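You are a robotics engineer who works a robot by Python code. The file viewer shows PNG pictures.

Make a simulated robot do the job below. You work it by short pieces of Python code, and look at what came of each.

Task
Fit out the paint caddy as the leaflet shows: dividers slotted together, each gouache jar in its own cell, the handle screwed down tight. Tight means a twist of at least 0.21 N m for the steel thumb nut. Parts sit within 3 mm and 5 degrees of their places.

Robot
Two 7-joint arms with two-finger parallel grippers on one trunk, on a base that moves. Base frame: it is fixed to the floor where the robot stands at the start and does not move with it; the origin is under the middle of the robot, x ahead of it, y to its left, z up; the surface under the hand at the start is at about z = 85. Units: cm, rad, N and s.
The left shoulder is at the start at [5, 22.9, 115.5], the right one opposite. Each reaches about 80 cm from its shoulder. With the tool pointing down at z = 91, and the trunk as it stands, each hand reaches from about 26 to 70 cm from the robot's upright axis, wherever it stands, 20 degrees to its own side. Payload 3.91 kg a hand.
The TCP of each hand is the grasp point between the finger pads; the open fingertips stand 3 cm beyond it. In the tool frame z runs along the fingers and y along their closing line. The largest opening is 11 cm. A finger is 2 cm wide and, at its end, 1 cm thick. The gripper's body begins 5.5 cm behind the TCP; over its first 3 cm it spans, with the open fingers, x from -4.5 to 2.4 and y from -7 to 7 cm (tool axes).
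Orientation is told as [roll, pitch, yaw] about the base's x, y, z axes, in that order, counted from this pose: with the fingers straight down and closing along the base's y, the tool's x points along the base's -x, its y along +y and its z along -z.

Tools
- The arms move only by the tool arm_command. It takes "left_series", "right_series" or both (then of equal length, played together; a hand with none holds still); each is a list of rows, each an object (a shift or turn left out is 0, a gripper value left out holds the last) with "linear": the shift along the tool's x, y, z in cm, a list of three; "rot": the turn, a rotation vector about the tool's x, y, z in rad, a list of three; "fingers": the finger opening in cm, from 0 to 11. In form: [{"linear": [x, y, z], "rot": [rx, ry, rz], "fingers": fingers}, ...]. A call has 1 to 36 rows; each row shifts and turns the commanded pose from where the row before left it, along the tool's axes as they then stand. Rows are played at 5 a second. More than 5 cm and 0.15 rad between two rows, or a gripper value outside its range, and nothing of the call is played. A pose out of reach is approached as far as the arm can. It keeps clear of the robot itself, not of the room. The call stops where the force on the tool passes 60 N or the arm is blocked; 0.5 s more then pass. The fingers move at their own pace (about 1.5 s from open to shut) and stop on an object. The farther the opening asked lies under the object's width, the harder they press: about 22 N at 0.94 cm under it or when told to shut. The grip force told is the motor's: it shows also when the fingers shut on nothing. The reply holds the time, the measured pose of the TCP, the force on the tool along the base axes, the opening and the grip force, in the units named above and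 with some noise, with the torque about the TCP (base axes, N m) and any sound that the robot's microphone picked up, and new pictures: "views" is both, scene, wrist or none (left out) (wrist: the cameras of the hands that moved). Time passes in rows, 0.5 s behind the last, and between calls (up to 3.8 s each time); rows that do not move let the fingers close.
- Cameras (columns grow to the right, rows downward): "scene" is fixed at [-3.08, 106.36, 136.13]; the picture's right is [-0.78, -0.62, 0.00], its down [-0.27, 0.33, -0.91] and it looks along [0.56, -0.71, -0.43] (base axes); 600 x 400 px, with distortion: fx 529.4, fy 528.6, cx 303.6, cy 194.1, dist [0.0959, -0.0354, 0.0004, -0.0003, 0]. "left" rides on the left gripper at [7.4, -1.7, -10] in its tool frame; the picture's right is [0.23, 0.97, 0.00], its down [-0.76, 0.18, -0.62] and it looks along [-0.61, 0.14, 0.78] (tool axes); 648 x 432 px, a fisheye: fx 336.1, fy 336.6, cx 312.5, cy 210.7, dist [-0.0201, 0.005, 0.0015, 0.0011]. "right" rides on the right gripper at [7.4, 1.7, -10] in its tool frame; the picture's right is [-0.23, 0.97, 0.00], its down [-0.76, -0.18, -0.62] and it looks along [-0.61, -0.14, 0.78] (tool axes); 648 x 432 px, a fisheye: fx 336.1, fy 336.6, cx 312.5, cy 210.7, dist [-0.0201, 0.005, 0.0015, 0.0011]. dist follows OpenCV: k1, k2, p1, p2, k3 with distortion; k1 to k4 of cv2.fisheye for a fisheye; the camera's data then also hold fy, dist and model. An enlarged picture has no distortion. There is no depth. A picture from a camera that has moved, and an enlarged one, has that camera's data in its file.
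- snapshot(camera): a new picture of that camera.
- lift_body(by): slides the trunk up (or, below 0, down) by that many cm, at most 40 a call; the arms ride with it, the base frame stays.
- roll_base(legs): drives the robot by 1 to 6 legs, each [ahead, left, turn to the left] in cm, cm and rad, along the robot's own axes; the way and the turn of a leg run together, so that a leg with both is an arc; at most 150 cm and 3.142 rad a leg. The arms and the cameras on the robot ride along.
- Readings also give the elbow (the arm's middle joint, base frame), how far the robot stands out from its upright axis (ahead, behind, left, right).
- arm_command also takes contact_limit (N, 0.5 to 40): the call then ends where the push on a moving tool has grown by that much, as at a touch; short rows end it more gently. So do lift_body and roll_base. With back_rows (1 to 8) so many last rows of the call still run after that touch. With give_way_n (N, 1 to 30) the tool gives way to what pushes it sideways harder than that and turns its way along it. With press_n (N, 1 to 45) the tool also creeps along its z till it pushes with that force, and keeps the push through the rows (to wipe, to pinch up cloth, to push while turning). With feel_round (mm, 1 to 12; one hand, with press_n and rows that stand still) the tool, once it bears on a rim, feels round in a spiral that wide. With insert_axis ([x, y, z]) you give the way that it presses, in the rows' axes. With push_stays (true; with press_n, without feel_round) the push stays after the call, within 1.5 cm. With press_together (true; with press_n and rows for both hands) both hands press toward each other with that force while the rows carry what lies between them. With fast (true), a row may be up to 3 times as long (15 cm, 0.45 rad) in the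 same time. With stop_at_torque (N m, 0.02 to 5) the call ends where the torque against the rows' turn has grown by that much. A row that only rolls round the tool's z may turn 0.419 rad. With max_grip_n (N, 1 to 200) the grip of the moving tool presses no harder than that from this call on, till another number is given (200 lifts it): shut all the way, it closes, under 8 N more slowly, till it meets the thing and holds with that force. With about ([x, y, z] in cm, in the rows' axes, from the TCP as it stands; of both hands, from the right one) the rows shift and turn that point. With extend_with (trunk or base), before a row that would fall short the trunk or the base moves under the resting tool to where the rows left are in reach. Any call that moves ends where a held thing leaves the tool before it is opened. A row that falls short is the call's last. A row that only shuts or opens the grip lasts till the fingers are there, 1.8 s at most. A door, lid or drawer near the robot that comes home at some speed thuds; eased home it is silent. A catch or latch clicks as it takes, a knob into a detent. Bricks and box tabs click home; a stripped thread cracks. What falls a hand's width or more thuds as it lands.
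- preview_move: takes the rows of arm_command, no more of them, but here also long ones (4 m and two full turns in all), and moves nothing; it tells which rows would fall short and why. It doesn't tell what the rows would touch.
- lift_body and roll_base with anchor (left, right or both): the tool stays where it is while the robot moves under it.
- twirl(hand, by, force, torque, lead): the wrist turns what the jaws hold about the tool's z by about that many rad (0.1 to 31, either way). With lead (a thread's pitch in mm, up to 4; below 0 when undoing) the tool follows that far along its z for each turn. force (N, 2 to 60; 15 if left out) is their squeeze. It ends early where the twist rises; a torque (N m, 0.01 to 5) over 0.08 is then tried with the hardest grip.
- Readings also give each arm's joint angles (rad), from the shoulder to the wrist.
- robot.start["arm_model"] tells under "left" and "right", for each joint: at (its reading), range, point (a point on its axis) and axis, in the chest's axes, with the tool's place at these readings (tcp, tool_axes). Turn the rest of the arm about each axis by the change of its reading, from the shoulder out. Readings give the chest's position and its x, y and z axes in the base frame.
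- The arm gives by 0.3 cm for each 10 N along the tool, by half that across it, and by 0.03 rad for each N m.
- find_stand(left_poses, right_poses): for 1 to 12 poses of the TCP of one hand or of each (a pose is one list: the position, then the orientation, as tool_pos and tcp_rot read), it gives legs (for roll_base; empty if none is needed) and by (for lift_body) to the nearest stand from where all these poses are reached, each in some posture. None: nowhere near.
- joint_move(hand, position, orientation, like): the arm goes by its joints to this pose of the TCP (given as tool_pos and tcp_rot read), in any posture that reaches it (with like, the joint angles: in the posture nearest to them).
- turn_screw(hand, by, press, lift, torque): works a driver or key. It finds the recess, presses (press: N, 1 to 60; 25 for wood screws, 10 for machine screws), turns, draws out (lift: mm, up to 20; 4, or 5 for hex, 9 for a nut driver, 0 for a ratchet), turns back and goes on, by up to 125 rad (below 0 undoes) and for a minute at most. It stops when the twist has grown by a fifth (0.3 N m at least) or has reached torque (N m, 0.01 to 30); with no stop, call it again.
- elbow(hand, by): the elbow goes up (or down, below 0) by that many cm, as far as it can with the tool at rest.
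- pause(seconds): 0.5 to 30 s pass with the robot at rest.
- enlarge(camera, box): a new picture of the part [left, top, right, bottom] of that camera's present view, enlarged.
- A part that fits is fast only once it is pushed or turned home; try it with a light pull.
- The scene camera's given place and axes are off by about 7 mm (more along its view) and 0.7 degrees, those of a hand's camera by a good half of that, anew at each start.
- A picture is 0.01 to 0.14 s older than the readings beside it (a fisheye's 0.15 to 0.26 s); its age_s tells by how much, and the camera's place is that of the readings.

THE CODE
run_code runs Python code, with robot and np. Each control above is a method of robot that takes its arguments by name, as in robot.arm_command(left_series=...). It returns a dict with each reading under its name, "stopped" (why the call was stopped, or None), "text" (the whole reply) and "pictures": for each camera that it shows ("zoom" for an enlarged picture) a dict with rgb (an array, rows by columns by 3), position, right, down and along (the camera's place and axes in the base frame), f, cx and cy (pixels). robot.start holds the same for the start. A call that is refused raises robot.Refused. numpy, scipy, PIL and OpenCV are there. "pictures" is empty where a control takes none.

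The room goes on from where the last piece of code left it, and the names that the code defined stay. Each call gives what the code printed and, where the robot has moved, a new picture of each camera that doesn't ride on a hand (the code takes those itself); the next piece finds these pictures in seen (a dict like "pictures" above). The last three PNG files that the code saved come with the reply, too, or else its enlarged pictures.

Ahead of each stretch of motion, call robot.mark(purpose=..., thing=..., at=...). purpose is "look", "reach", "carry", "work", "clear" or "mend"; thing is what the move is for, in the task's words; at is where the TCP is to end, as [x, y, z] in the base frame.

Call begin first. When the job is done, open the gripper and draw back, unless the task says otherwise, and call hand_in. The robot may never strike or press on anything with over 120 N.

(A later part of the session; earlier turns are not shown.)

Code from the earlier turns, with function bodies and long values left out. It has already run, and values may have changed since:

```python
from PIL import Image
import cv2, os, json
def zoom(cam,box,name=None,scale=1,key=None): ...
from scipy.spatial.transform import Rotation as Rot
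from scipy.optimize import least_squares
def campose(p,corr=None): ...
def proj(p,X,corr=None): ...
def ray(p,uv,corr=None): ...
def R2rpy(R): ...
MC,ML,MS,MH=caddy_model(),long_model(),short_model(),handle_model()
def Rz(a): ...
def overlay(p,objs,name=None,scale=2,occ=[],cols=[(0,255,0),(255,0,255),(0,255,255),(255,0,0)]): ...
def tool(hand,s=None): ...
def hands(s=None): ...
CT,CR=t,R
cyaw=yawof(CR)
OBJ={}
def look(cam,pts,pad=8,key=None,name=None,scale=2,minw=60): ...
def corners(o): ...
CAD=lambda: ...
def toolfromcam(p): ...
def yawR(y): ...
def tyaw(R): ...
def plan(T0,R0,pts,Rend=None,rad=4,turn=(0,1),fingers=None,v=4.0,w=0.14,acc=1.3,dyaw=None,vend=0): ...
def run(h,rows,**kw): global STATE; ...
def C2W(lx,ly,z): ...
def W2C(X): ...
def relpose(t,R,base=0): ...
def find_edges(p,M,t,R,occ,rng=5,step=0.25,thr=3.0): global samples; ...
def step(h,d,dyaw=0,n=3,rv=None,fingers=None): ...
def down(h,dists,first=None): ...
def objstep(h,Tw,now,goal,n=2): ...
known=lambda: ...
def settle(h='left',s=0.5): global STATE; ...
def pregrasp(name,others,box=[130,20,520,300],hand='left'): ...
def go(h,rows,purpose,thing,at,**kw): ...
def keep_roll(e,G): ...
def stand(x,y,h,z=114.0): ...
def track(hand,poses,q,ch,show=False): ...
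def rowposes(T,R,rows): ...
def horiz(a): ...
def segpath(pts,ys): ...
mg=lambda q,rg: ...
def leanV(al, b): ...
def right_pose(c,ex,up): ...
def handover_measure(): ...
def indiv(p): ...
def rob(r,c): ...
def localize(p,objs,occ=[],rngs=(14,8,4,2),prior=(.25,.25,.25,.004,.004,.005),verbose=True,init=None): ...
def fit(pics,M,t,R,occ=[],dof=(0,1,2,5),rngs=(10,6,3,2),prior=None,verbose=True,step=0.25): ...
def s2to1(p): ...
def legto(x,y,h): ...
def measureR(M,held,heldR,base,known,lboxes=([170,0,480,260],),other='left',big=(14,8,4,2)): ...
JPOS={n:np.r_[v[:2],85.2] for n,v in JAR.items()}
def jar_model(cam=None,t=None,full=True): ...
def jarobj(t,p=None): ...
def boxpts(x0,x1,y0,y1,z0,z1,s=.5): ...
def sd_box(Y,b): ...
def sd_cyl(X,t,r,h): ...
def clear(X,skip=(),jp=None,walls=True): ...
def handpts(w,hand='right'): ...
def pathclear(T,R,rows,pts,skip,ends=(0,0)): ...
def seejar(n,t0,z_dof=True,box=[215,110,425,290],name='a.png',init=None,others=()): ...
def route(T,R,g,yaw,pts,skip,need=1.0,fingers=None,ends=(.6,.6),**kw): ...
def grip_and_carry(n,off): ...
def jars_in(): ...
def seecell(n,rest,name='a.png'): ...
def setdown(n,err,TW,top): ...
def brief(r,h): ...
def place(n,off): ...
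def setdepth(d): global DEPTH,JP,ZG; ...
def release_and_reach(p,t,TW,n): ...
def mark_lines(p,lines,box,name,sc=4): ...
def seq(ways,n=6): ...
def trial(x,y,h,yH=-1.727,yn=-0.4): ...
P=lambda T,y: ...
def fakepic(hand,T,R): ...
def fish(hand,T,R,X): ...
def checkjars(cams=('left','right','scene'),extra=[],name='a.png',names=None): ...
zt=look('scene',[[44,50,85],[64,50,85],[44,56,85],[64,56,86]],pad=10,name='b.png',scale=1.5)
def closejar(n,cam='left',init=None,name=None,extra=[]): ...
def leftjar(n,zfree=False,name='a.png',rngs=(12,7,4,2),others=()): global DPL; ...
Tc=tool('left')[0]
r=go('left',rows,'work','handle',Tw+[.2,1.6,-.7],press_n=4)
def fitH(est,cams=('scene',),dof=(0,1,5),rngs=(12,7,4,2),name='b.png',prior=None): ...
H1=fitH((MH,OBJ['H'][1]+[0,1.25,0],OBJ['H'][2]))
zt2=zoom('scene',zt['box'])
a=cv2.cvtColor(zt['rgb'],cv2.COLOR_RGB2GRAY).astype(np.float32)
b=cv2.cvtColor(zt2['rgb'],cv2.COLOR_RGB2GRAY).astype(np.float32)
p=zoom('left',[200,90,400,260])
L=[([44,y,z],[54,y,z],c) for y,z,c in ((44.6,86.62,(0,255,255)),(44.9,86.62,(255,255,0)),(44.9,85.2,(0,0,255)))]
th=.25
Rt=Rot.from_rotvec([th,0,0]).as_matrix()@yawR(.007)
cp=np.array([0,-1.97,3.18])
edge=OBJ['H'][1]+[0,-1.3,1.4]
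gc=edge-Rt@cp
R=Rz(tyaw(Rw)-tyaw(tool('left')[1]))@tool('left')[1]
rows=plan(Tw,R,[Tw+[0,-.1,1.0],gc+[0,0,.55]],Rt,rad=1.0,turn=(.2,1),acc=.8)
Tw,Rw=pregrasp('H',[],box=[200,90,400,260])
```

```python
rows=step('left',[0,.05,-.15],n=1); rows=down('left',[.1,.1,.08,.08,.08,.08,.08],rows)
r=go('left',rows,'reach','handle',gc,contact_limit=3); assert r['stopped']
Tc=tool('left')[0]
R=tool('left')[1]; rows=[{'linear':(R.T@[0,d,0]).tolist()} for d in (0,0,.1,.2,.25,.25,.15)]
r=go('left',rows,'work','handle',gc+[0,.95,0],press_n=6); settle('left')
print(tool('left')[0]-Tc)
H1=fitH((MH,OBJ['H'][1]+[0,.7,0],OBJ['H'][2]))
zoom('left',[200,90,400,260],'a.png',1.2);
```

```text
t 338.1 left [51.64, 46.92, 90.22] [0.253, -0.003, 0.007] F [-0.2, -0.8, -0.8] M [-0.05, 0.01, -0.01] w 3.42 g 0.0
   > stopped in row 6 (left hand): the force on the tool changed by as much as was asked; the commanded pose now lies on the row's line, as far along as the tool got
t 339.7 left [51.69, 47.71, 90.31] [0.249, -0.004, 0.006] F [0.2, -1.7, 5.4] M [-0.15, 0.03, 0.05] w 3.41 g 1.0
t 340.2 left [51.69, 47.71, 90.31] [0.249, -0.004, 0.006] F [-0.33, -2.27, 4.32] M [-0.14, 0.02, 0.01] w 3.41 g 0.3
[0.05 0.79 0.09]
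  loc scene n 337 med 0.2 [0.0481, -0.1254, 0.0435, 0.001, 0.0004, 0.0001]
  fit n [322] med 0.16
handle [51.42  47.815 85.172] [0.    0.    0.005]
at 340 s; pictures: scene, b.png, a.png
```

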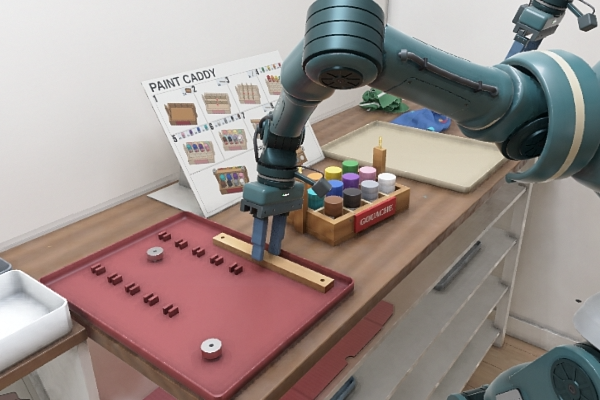

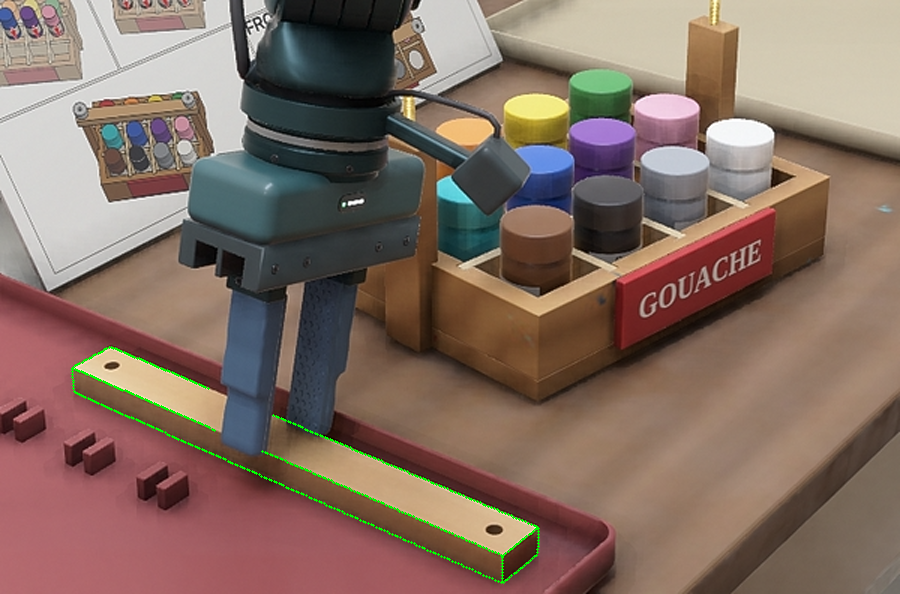

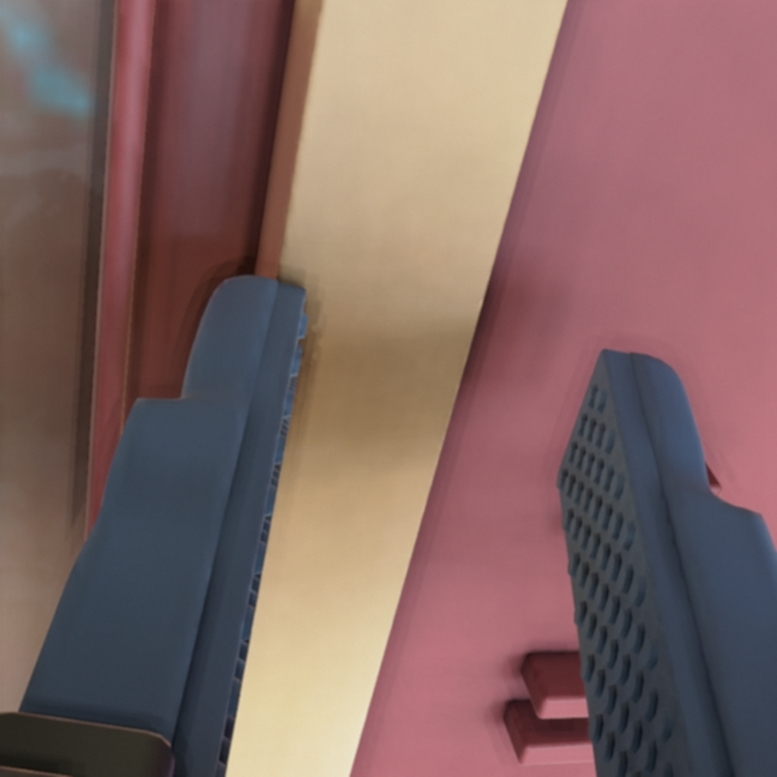

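```python
OBJ['H']=H1
Tw,Rw=pregrasp('H',[],box=[200,90,400,260])
R=Rz(tyaw(Rw)-tyaw(tool('left')[1]))@tool('left')[1]
g=np.r_[H1[1][:2],90.1]
rows=plan(Tw,R,[Tw+[0,0,.35],g],yawR(.005),rad=.2,turn=(.15,1),acc=.8,fingers=None)
print(len(rows),[(T_+R_@[0,-1.97,3.18]).round(2).tolist() for T_,R_ in rowposes(Tw,R,rows)])
go('left',rows,'reach','handle',g); settle('left')
H1=fitH(OBJ['H'],name=None,rngs=(6,3,2)); OBJ['H']=H1
Tw,Rw=pregrasp('H',[],box=[200,90,400,260])
```

```text
loc left n 90 med 0.08 [0.0007, -0.1206, 0.0029, -0.0001, -0.0, -0.0007]
tool in world [51.383 47.763 90.339] [ 0.248 -0.004  0.01 ]
H in tool [-0.015 -1.218  5.022] yaw diff -0.004528171055051389
6 [[51.41, 46.58, 86.96], [51.41, 46.45, 87.06], [51.42, 46.23, 87.02], [51.42, 46.03, 86.99], [51.43, 45.9, 86.96], [51.43, 45.84, 86.92]]
t 341.8 left [51.67, 47.97, 89.83] [0.005, -0.003, -0.004] F [0.3, -0.3, -0.3] M [-0.01, -0.01, 0.02] w 3.39 g 0.0
t 342.3 left [51.67, 47.96, 89.85] [0.007, -0.002, -0.003] F [-0.23, 0.24, -0.22] M [-0.01, 0.04, -0.03] w 3.39 g 0.0
  loc scene n 359 med 0.22 [0.0531, -0.126, 0.0437, 0.001, 0.0003, 0.0]
  fit n [315] med 0.09
handle [51.415 47.846 85.172] [0.    0.    0.005]
  loc left n 171 med 0.28 [0.0004, -0.0317, -0.2073, -0.0003, -0.0, -0.0006]
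tool in world [51.392 48.069 89.841] [ 0.005 -0.     0.003]
H in tool [-0.022 -0.247  4.668] yaw diff 0.002793015328151658
at 342 s; pictures: scene, a.png
```

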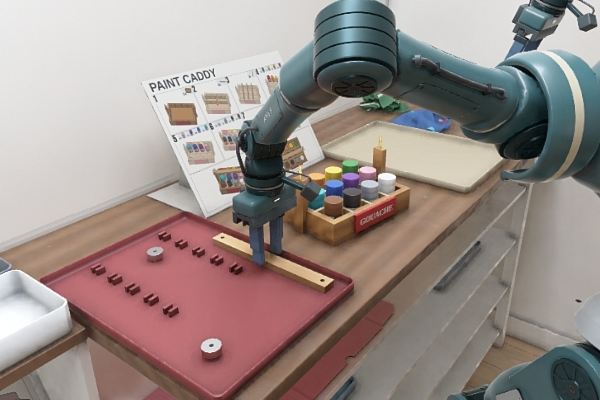

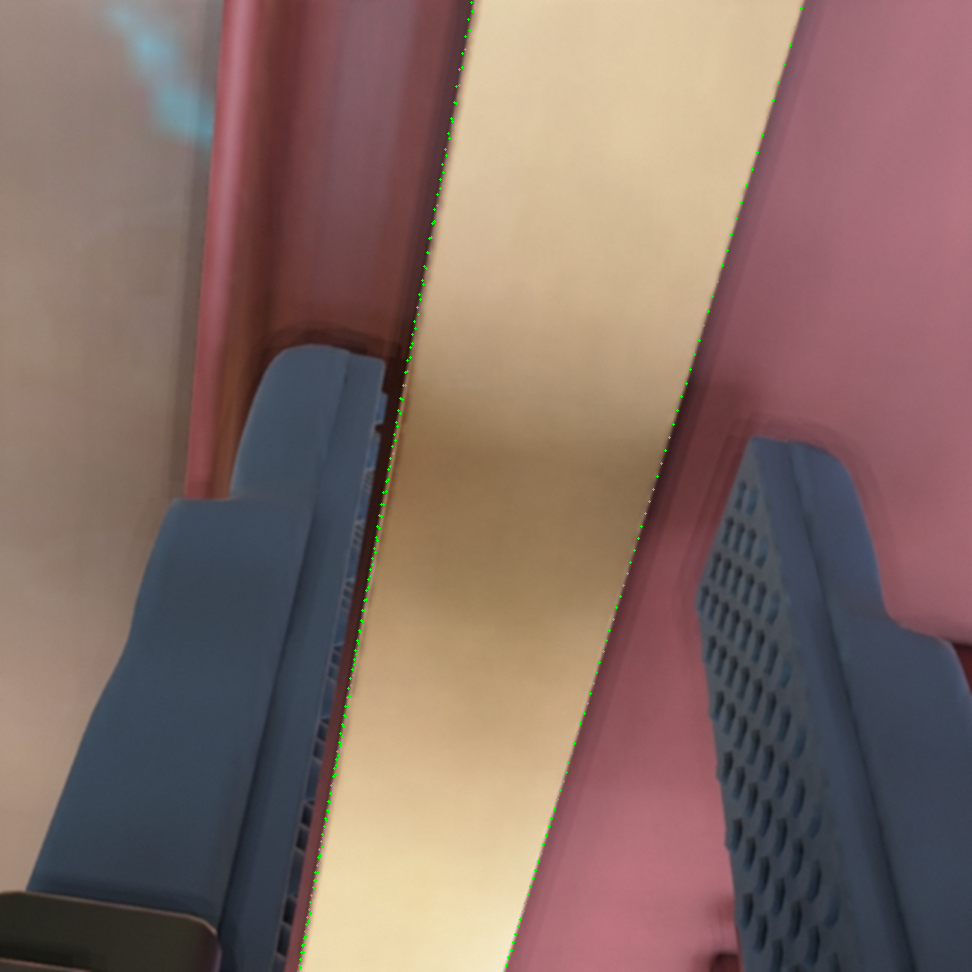

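```python
rows=step('left',[0.02,-.17,-.15],n=1,rv=[-.003,0,.002]); rows=down('left',[.25,.35,.3,.2],rows)
r=go('left',rows,'reach','handle',np.r_[H1[1][:2],88.6],contact_limit=3); assert not r['stopped']
r=run('left',[{'fingers':0.0}]); settle('left')
H1=fitH(OBJ['H'],name='b.png',rngs=(6,3,2)); OBJ['H']=H1
Tw,Rw=pregrasp('H',[],box=[200,90,400,260])
heldH=Rw.T@(H1[1]-Tw); heldHR=Rw.T@H1[2]; print(heldH)
```

```text
t 343.7 left [51.72, 47.82, 88.69] [0.007, -0.002, -0.003] F [0.8, 0.7, 0.6] M [-0.02, -0.01, 0.01] w 3.39 g 0.0
t 344.3 left [51.73, 47.82, 88.67] [0.007, -0.003, 0.008] F [-0.03, -0.28, -0.12] M [0.01, -0.05, -0.05] w 2.53 g 21.6
t 344.8 left [51.73, 47.82, 88.67] [0.007, -0.003, 0.008] F [0.09, -0.55, 0.19] M [-0.01, -0.02, 0.01] w 2.53 g 21.9
  loc scene n 355 med 0.22 [0.0588, -0.1357, 0.0374, 0.001, 0.0004, 0.0001]
  fit n [301] med 0.11
handle [51.421 47.905 85.172] [0.    0.    0.006]
  loc left n 76 med 0.13 [0.0004, -0.0596, 0.0272, 0.0001, 0.0, 0.0002]
tool in world [51.392 47.862 88.662] [ 0.006 -0.001  0.011]
H in tool [-0.027  0.021  3.49 ] yaw diff -0.005012802625005209
[-0.027  0.021  3.49 ]
at 345 s; pictures: scene, b.png, a.png
```

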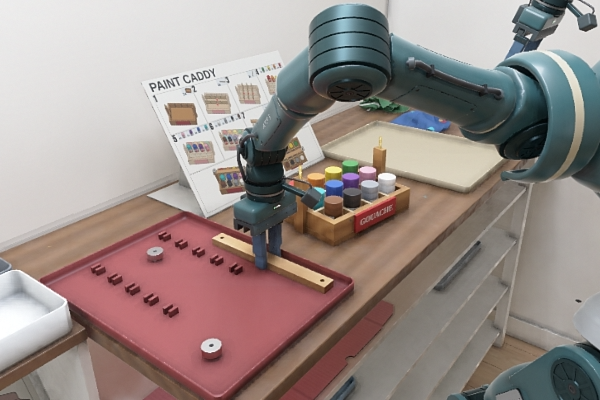

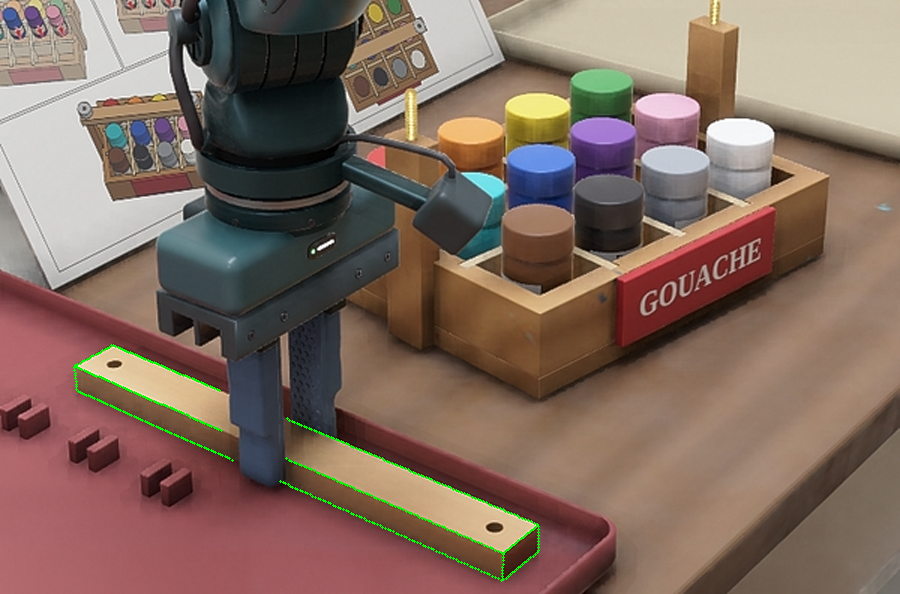

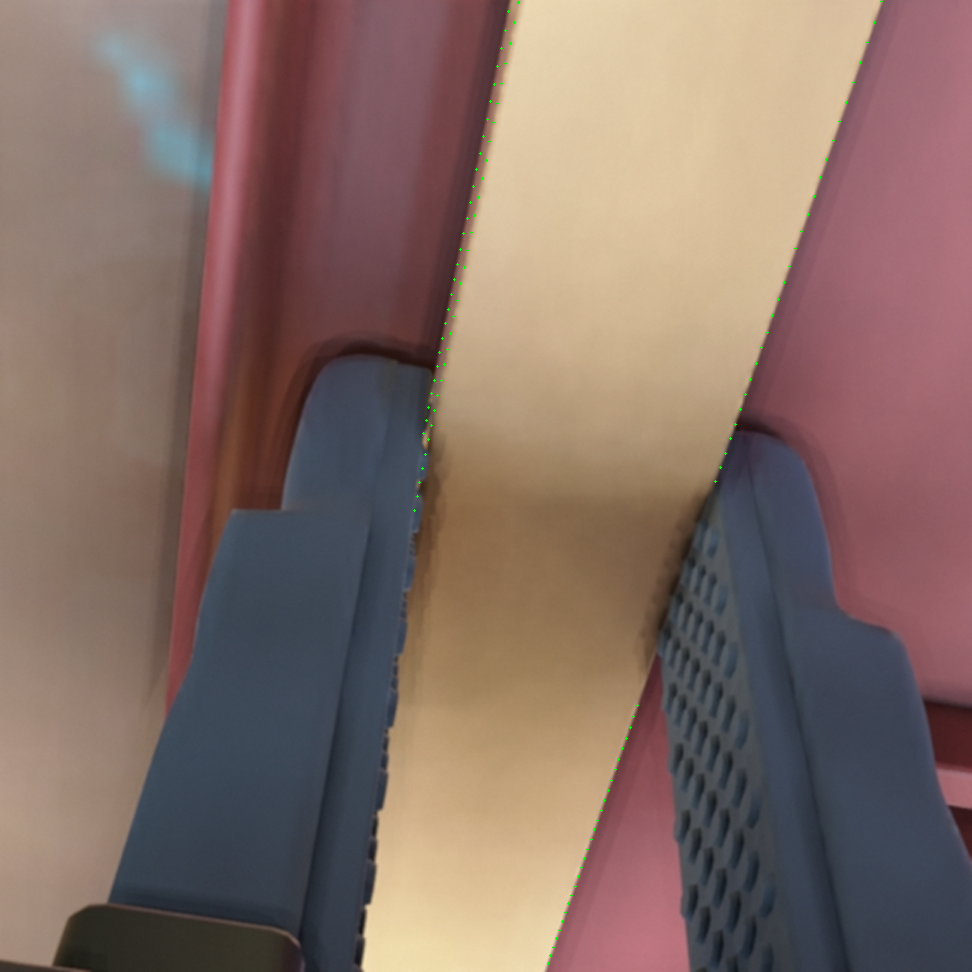

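```python
BH=cyaw-np.pi/2; GR=Rz(BH)
R=Rz(tyaw(Rw)-tyaw(tool('left')[1]))@tool('left')[1]
Rg=GR@(R.T@H1[2]).T; g=C2W(0,0,99.8)-Rg@heldH
HP=boxpts(-13,13,-1.3,1.3,0,1.4,.5)@heldHR.T+heldH; pts=np.vstack([HP,handpts(2.6)])
for z,rad,tn in ((104.2,[7,3],(.3,.9)),(104.5,[8,4],(.3,.9)),(105,[8,4],(.25,.9))):
    rows=plan(Tw,R,[np.r_[Tw[:2],z],np.r_[g[:2],z],g],Rg,rad=rad,turn=tn,acc=.8,v=3.2,w=.12)
    c=pathclear(Tw,R,rows,pts,(),(0,.3)); print(z,len(rows),c)
    if c>1.2: break
assert c>1.2
go('left',rows,'carry','handle',g); settle('left')
JO=lambda:[jarobj(JPOS[k]) for k in JPOS]
look('scene',np.vstack([corners((MH,C2W(0,0,99.8),GR)),corners(CAD())]),pad=4,name='a.png',scale=1.5)
look('right',corners((MH,C2W(0,0,98),GR)),pad=10,name='b.png',scale=1.3)
zoom('left',[110,0,520,290],'c.png',1.2);
```

```text
104.2 23 1.3624700154341574
t 349.8 left [52.86, 23.24, 103.31] [0.006, -0.01, -1.732] F [-0.6, 0.5, -0.7] M [0.01, 0.0, -0.05] w 2.53 g 21.7
t 350.3 left [52.86, 23.28, 103.32] [0.006, -0.01, -1.732] F [-0.28, 0.02, -1.03] M [-0.04, 0.02, -0.01] w 2.53 g 21.8
at 350 s; pictures: scene, a.png, b.png, c.png
```

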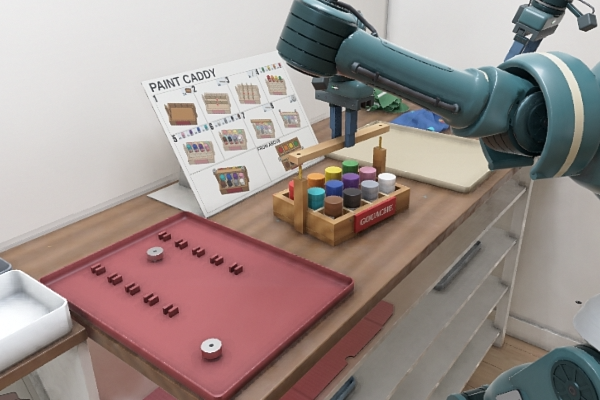

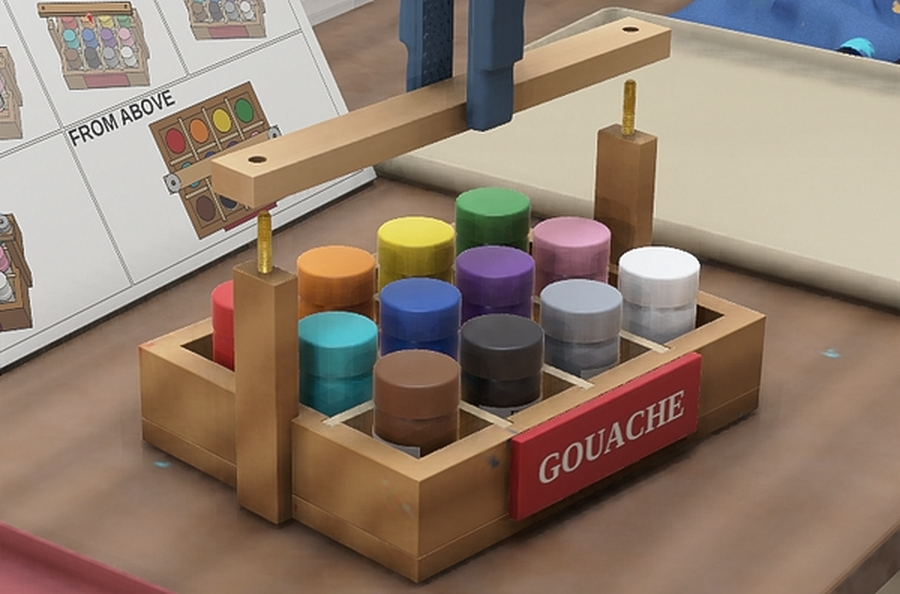

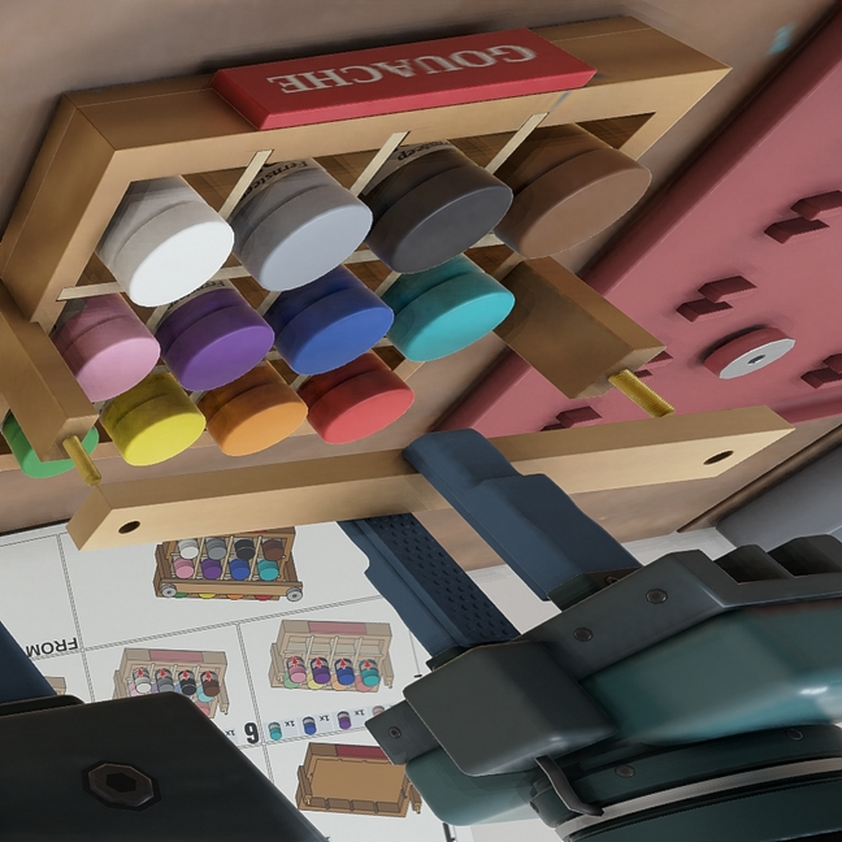

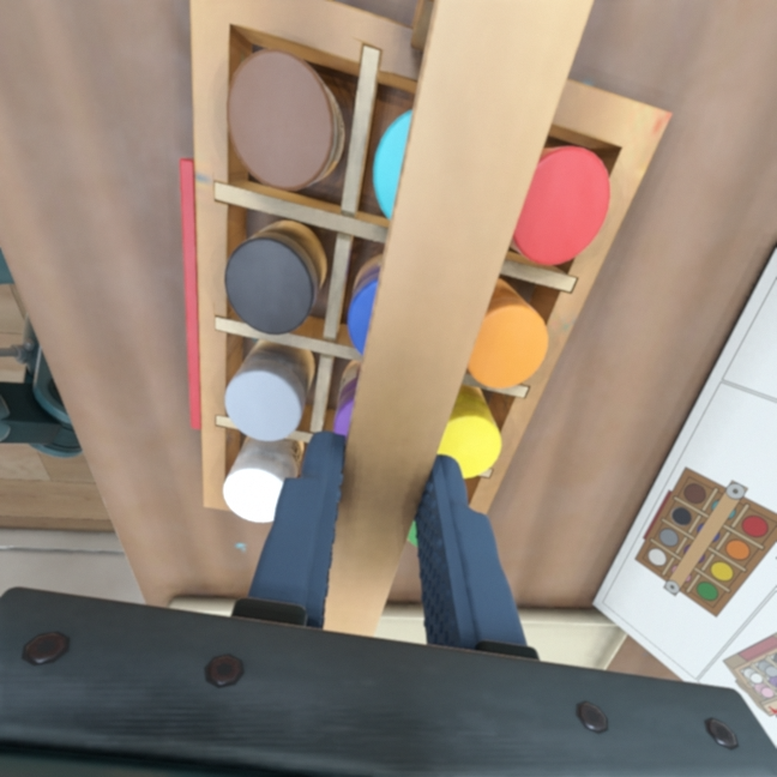

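```python
def ring(r,z,n=24):
    a=np.linspace(0,2*np.pi,n+1); return [((r*np.cos(a[i]),r*np.sin(a[i]),z),(r*np.cos(a[i+1]),r*np.sin(a[i+1]),z)) for i in range(n)]
NOB=np.zeros((0,6))
def cylsil(c,t,r,z0,z1):
    d=c-t; az=np.arctan2(d[1],d[0]); da=np.arccos(r/np.hypot(d[0],d[1]))
    return dict(E=np.array([((r*np.cos(az+s*da),r*np.sin(az+s*da),z0),(r*np.cos(az+s*da),r*np.sin(az+s*da),z1)) for s in (1,-1)],float),B=NOB)
def multifit(items,t,dof,rngs,occ=[],R=np.eye(3)):
    """items: (picture, model function of camera place)"""
    t=np.array(t,float); dof=list(dof)
    for rng in rngs:
        F=[]
        for p,Mf in items:
            X,q,n=find_edges(p,Mf(campose(p)[0],t),t,R,occ,rng)
            if len(X): F.append((p,X@R.T,q,n))
        def f(x):
            v=np.zeros(3); v[dof]=x; return np.concatenate([rob(((proj(p,X+t+v)-q)*n).sum(1),max(.8,rng/4)) for p,X,q,n in F])
        s=least_squares(f,np.zeros(len(dof))); t[dof]+=s.x
    return t,[len(f[1]) for f in F],round(float(np.median(np.abs(s.fun))),2)
MHR=dict(E=np.array(ring(.38,0),float),B=NOB)
def seehandle(est,name=True,studs=True,rngs=(10,6,3,2)):
    ss=[]
    for cam in ('scene','right'):
        s=look(cam,np.vstack([corners(est),corners(CAD())]),pad=4); localize(s,known(),occ=[est]+JO(),rngs=(8,5,3,2),prior=(.4,.4,.4,.008,.008,.008)); ss.append(s)
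    t,R=fit(ss,MH,est[1],est[2],occ=known(),dof=(0,1,2,4,5),rngs=rngs,prior=(.5,.5,.5,.002,.02,.02)); a,b=relpose(t,R,-np.pi/2); print('handle rel',a,b.round(4))
    res=[]; ims=[]
    for sgn in (1,-1):
        S=C2W(0,sgn*11.6,96.2); Hh=t+R@[-sgn*11.6,0,1.4]; zs=[]
        for s in ss:
            z=look(s['cam'],[S,Hh,S+[0,0,2.7]],pad=6,minw=70); z['dpose']=s['dpose'].copy(); zs.append(z)
        if studs:
            S,n1,m1=multifit([(z,lambda c,t_:cylsil(c,t_,.29,.5,2.3)) for z in zs],S,(0,1),(8,5,4),occ=[(MH,t,R)]); STUD[sgn]=S
        else: S,n1,m1=STUD[sgn],0,0
        Hh,n2_,m2=multifit([(z,lambda c,t_:MHR) for z in zs],Hh,(0,1,2),(6,4,3))
        print('  end',sgn,'stud',W2C(S).round(3),n1,m1,'hole',W2C(Hh).round(3),n2_,m2,'hole-stud',(CR.T@(Hh-S)).round(3)); res.append((S,Hh))
        for z in zs:
            im=overlay(z,[(MHR,Hh,np.eye(3)),(cylsil(campose(z)[0],S,.29,.5,2.3),S,np.eye(3)),(MH,t,R)],None,1); ims.append(cv2.resize(im,(600,600*im.shape[0]//im.shape[1])))
    if name:
        for k,nm in ((0,'a.png'),(1,'b.png')): Image.fromarray(np.hstack([ims[k],ims[k+2]])).save(nm)
    return (MH,t,R),res,ss
STUD={}
e,res,ss=seehandle((MH,C2W(0,0,99.8),GR))
```

```text
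loc scene n 572 med 0.26 [0.0267, -0.1589, 0.1765, 0.0021, 0.0006, 0.0003]
  loc right n 401 med 0.18 [-0.001, -0.0252, -0.0287, 0.0011, -0.0006, -0.0016]
  fit n [289, 167] med 0.24
handle rel [ 0.091  0.182 14.943] [ 0.    -0.008 -0.004]
  end 1 stud [ 0.022 11.579 11.199] [32, 38] 0.44 hole [ 0.164 11.874 16.245] [2, 10] 0.31 hole-stud [0.143 0.295 5.046]
  end -1 stud [ -0.003 -11.616  11.199] [28, 53] 0.4 hole [  0.482 -10.941  16.151] [20] 0.17 hole-stud [0.485 0.676 4.952]
at 350 s; pictures: a.png, b.png
```

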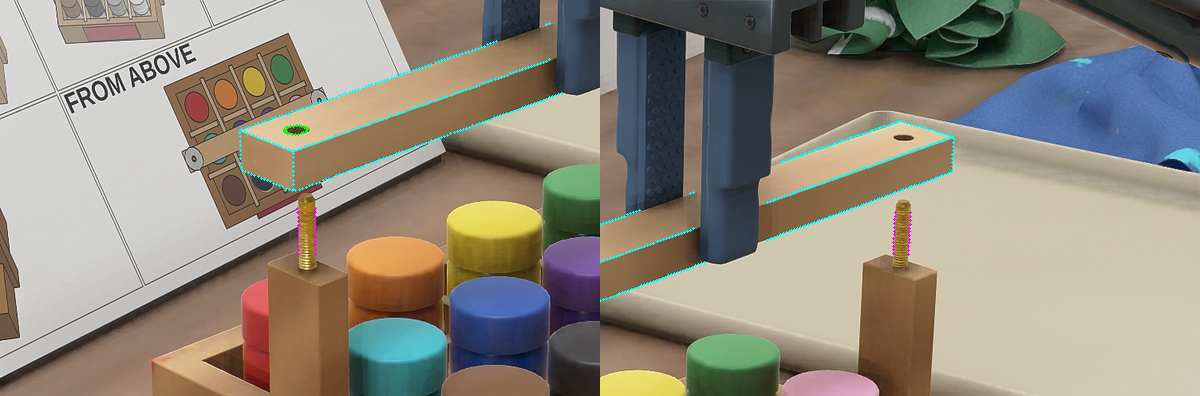

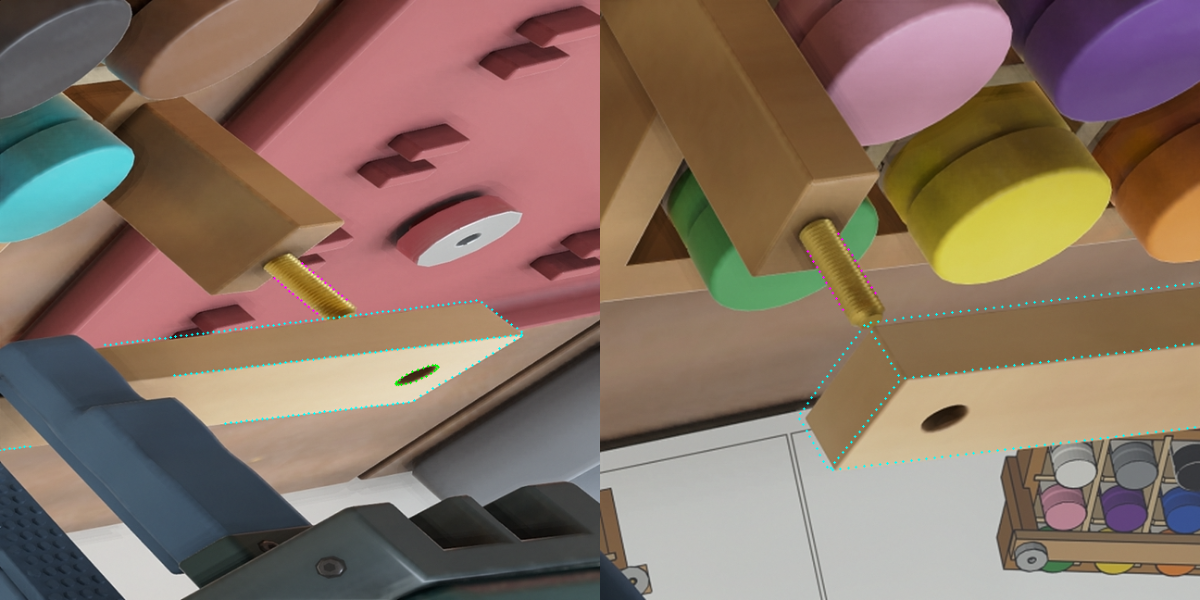

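```python
def blob(p,X,rcm=.75):
    uv=proj(p,X)[0]; c,_=campose(p); rp=p['f']*rcm/np.linalg.norm(X-c)
    g=cv2.GaussianBlur(p['rgb'].astype(np.float32).mean(2),(0,0),.8); yy,xx=np.mgrid[:g.shape[0],:g.shape[1]]
    a=np.linspace(0,2*np.pi,32,endpoint=False); poly=proj(p,X+rcm*np.c_[np.cos(a),np.sin(a),0*a])
    m=np.zeros(g.shape,np.uint8); cv2.fillPoly(m,[poly.round().astype(np.int32)],1); m=m>0
    hi=np.percentile(g[m],80); lo=np.percentile(g[m],10); w=np.clip((hi-.25*(hi-lo)-g)/(.3*(hi-lo)),0,1)*m
    return np.array([(w*xx).sum(),(w*yy).sum()])/w.sum()
def tri2(obs):
    A=np.zeros((3,3));b=np.zeros(3)
    for p,uv in obs:
        t,d=ray(p,uv); d=d/np.linalg.norm(d); M=np.eye(3)-np.outer(d,d); A+=M;b+=M@t
    X=np.linalg.solve(A,b); return X,[np.round(proj(p,X)[0]-uv,1).tolist() for p,uv in obs]
def seehandle(est,rngs=(10,6,3,2),holes=True):
    ss=[]
    for cam in ('scene','right'):
        s=look(cam,np.vstack([corners(est),corners(CAD())]),pad=4); localize(s,known(),occ=[est]+JO(),rngs=(8,5,3,2),prior=(.4,.4,.4,.008,.008,.008),verbose=False); ss.append(s)
    t,R=fit(ss,MH,est[1],est[2],occ=known(),dof=(0,1,2,4,5),rngs=rngs,prior=(.5,.5,.5,.002,.02,.02)); a,b=relpose(t,R,-np.pi/2); print('handle rel',a,b.round(4))
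    res={}; ims=[]
    for sgn in (1,-1):
        S=STUD[sgn]; Hh=t+R@[-sgn*11.6,0,1.4]; H0=Hh.copy(); zs=[]
        for s in ss:
            z=look(s['cam'],[S,Hh,S+[0,0,2.7]],pad=6,minw=70); z['dpose']=s['dpose'].copy(); zs.append(z)
        if holes:
            for _ in range(2): Hh,rs=tri2([(z,blob(z,Hh)) for z in zs])
            print('  end',sgn,'hole-stud',(CR.T@(Hh-S)).round(3),rs,' from outline',(CR.T@(H0-S)).round(3))
        res[sgn]=Hh
        for z in zs:
            im=overlay(z,[(MHR,Hh,np.eye(3)),(MH,t,R)],None,1) if holes else z['rgb']; ims.append(cv2.resize(im,(600,600*im.shape[0]//im.shape[1])))
    for k,nm in ((0,'a.png'),(1,'b.png')): Image.fromarray(np.hstack([ims[k],ims[k+2]])).save(nm)
    return (MH,t,R),res,ss
e,res,ss=seehandle(e,rngs=(4,3,2))
wl=zoom('left',[110,0,520,290]); wl['hands']=hands(); DPL=localize(wl,known(),occ=JO()+[e],rngs=(10,6,3,2),prior=(.4,.4,.4,.005,.005,.006)); Tw,Rw=toolfromcam(wl)
print('tool',Tw,R2rpy(Rw)); t_,R_=fit([wl],MH,Tw+Rw@heldH,Rw@heldHR,dof=(1,5),rngs=(6,3,2)); print('left cam:',relpose(t_,R_,-np.pi/2))
```

```text
fit n [288, 167] med 0.24
handle rel [ 0.085  0.19  14.946] [ 0.    -0.008 -0.005]
  end 1 hole-stud [0.096 0.239 5.057] [[-0.2, -0.4], [-0.1, -0.5]]  from outline [0.118 0.222 5.051]
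  end -1 hole-stud [-0.026  0.26   5.273] [[-0.4, -0.9], [-0.4, -2.2]]  from outline [0.032 0.219 5.244]
  loc left n 977 med 0.31 [-0.0133, 0.0541, -0.0883, -0.0012, 0.0001, 0.0005]
tool [ 52.872  23.46  103.39 ] [ 0.006 -0.011 -1.728]
  fit n [141] med 0.25
left cam: (array([ 0.08 ,  0.101, 14.899]), array([ 0.   , -0.01 , -0.006]))
at 350 s; pictures: a.png, b.png
```

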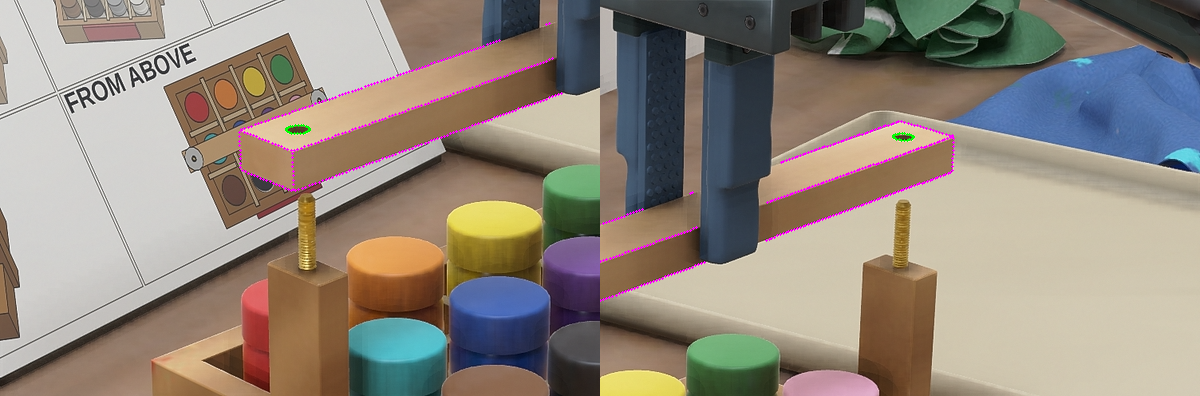

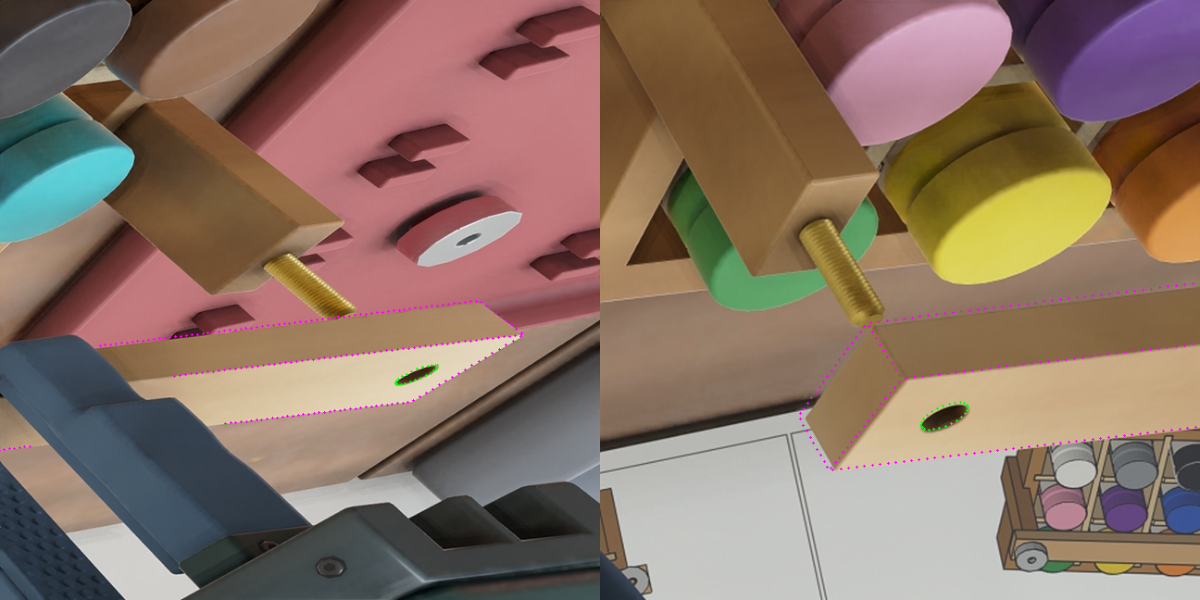

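```python
goal=(e[1]+CR@[-.05,-.2,-.75],keep_roll(e,GR))
robot.mark(purpose='carry',thing='handle',at=(Tw+goal[0]-e[1]).round(1).tolist())
run('left',objstep('left',Tw,e[1:],goal,n=3)); settle('left')
e,res,ss=seehandle((MH,)+goal,rngs=(6,3,2))
```

```text
t 351.1 left [52.69, 23.09, 102.63] [0.006, -0.001, -1.733] F [0.6, -0.3, -0.1] M [0.01, 0.01, -0.01] w 2.53 g 22.0
t 351.6 left [52.72, 23.08, 102.61] [0.006, -0.001, -1.731] F [0.08, 0.35, -0.65] M [0.01, 0.02, 0.02] w 2.53 g 22.3
  fit n [294, 175] med 0.27
handle rel [ 0.001  0.059 14.211] [ 0.     0.003 -0.004]
  end 1 hole-stud [0.009 0.085 4.458] [[-0.2, -0.5], [-0.1, -0.6]]  from outline [0.026 0.076 4.447]
  end -1 hole-stud [-0.101  0.107  4.402] [[-0.4, -0.9], [-0.3, -2.0]]  from outline [-0.042  0.071  4.377]
at 352 s; pictures: scene, a.png, b.png
```

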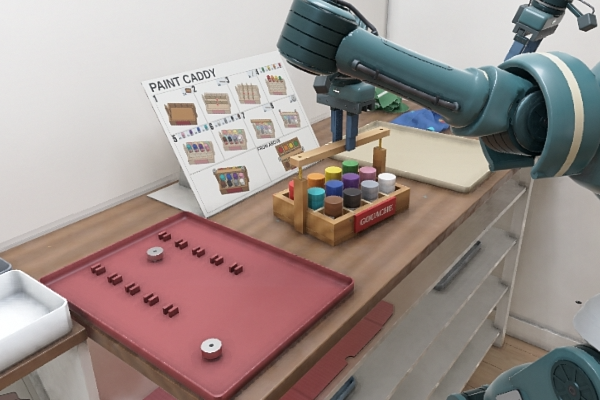

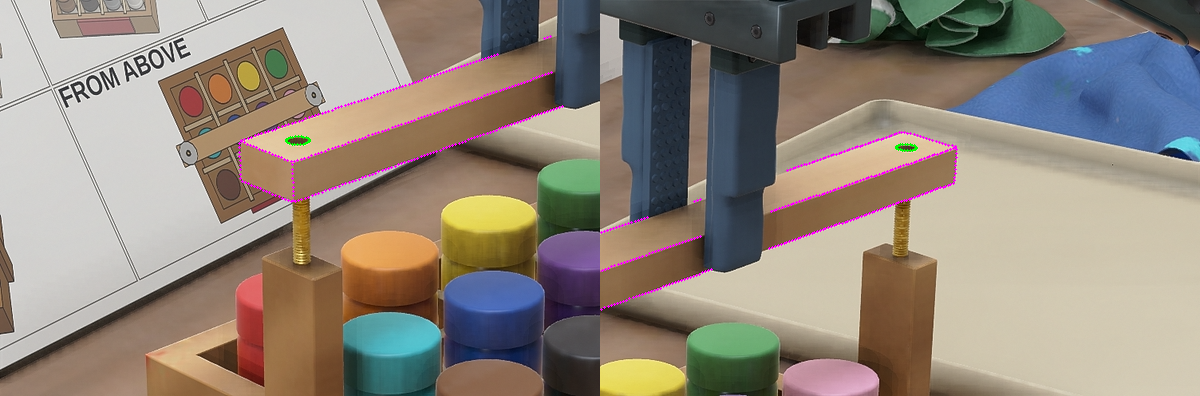

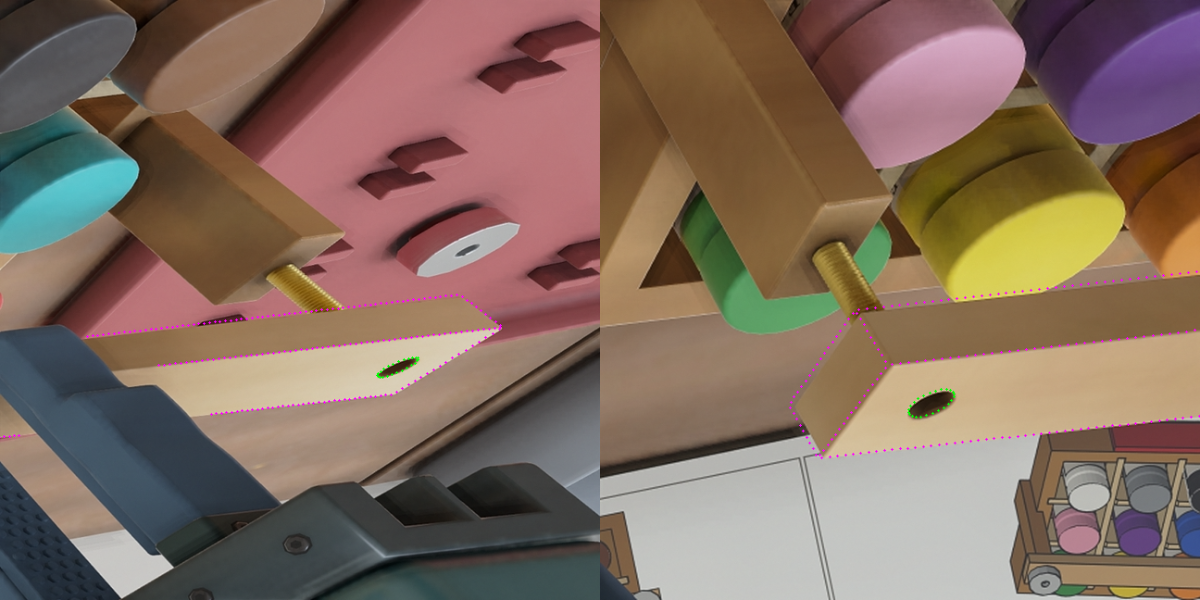

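```python
rows=step('left',CR@[.02,-.07,-.1],n=1,dyaw=.003); rows=down('left',[.08]*7+[.1]*2,rows)
T0=tool('left')[0]
r=go('left',rows,'carry','handle',C2W(0,0,99.7),contact_limit=3); settle('left'); print(tool('left')[0]-T0)
e,res,ss=seehandle((MH,e[1]+tool('left')[0]-T0,e[2]),rngs=(6,3,2))
```

```text
t 354.0 left [52.75, 23.1, 101.63] [0.006, -0.001, -1.721] F [0.6, 0.3, 0.0] M [0.01, 0.01, -0.01] w 2.53 g 21.8
t 354.5 left [52.74, 23.1, 101.63] [0.006, -0.001, -1.723] F [0.42, 0.1, -0.75] M [0.0, 0.01, -0.03] w 2.53 g 22.3
[ 0.02  0.02 -0.98]
  fit n [298, 174] med 0.26
handle rel [-0.014 -0.011 13.231] [0.    0.003 0.004]
  end 1 hole-stud [-0.095  0.023  3.479] [[-0.2, -0.3], [-0.1, -0.4]]  from outline [-0.085  0.005  3.47 ]
  end -1 hole-stud [0.    0.037 3.418] [[-0.4, -0.8], [-0.3, -1.9]]  from outline [0.038 0.001 3.394]
at 355 s; pictures: scene, a.png, b.png
```

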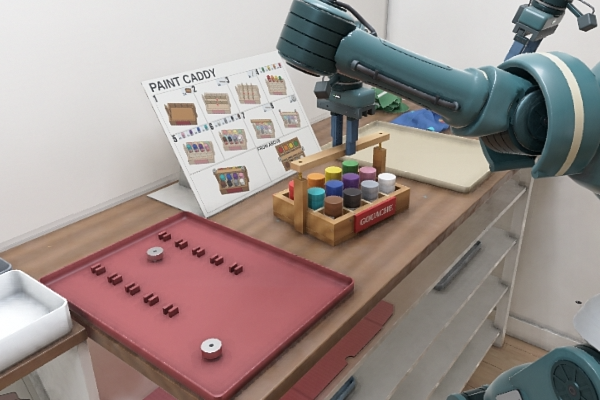

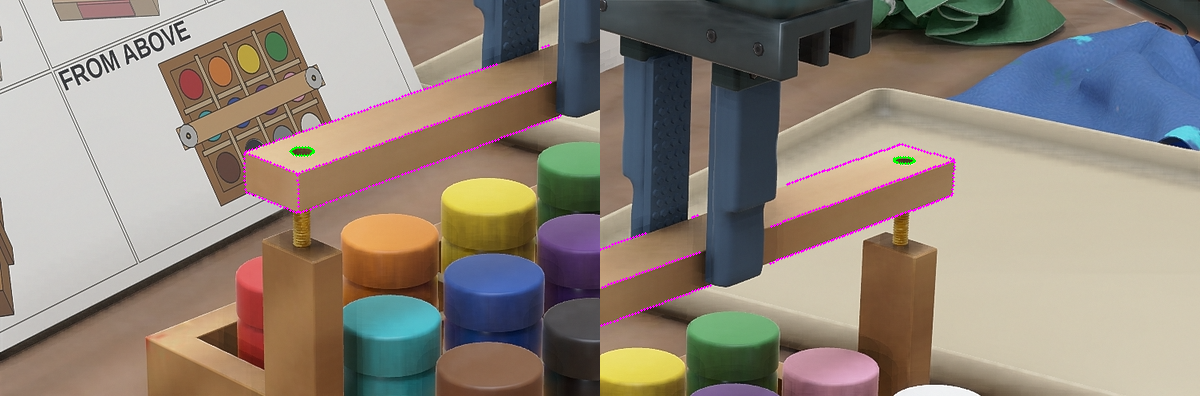

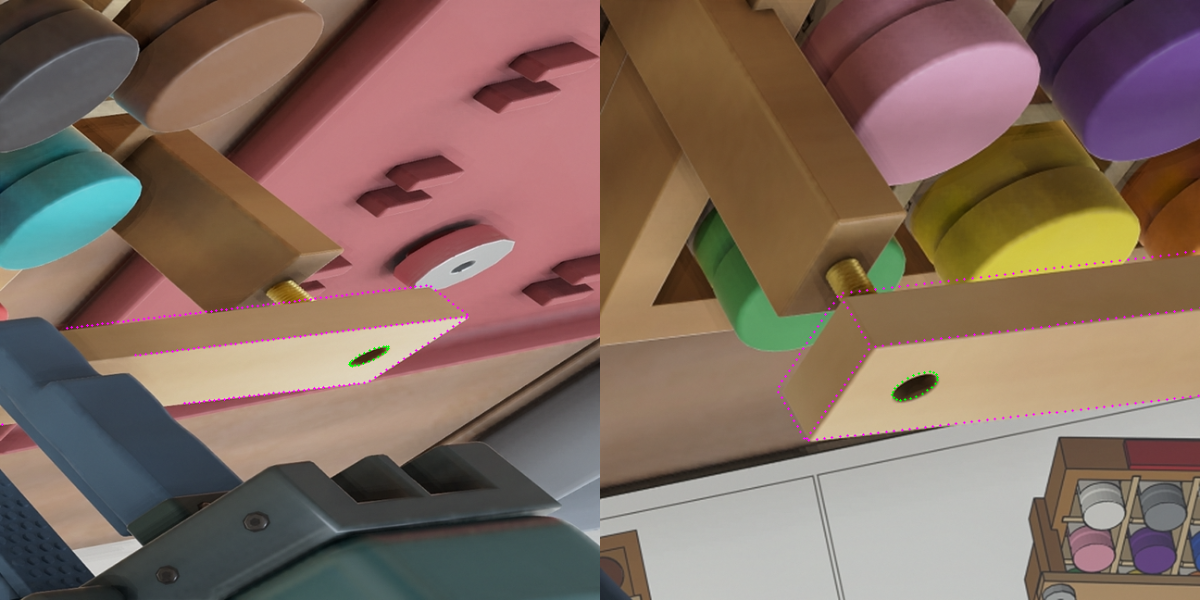

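```python
rows=step('left',CR@[.02,0,-.2],n=1); rows=down('left',[.3,.35,.35,.3,.2,.15,.1,.1,.1,.1,.1],rows)
T0=tool('left')[0]
r=go('left',rows,'carry','handle',C2W(0,0,99.7),contact_limit=6); settle('left'); print(tool('left')[0]-T0)
e,res,ss=seehandle((MH,e[1]+tool('left')[0]-T0,e[2]),rngs=(6,3,2),holes=False)
```

```text
t 357.5 left [52.91, 23.15, 99.65] [0.006, -0.001, -1.723] F [0.5, 0.2, 0.2] M [-0.04, 0.01, -0.04] w 2.53 g 21.8
   > stopped in row 12 (left hand): the force on the tool changed by as much as was asked; the commanded pose now lies on the row's line, as far along as the tool got
t 358.0 left [52.91, 23.15, 99.65] [0.006, -0.001, -1.723] F [-0.09, 0.33, 0.4] M [-0.02, 0.06, -0.03] w 2.53 g 21.6
[ 0.17  0.05 -1.98]
  fit n [326, 174] med 0.23
handle rel [ 0.097 -0.024 11.281] [0.    0.002 0.005]
at 358 s; pictures: scene, a.png, b.png
```

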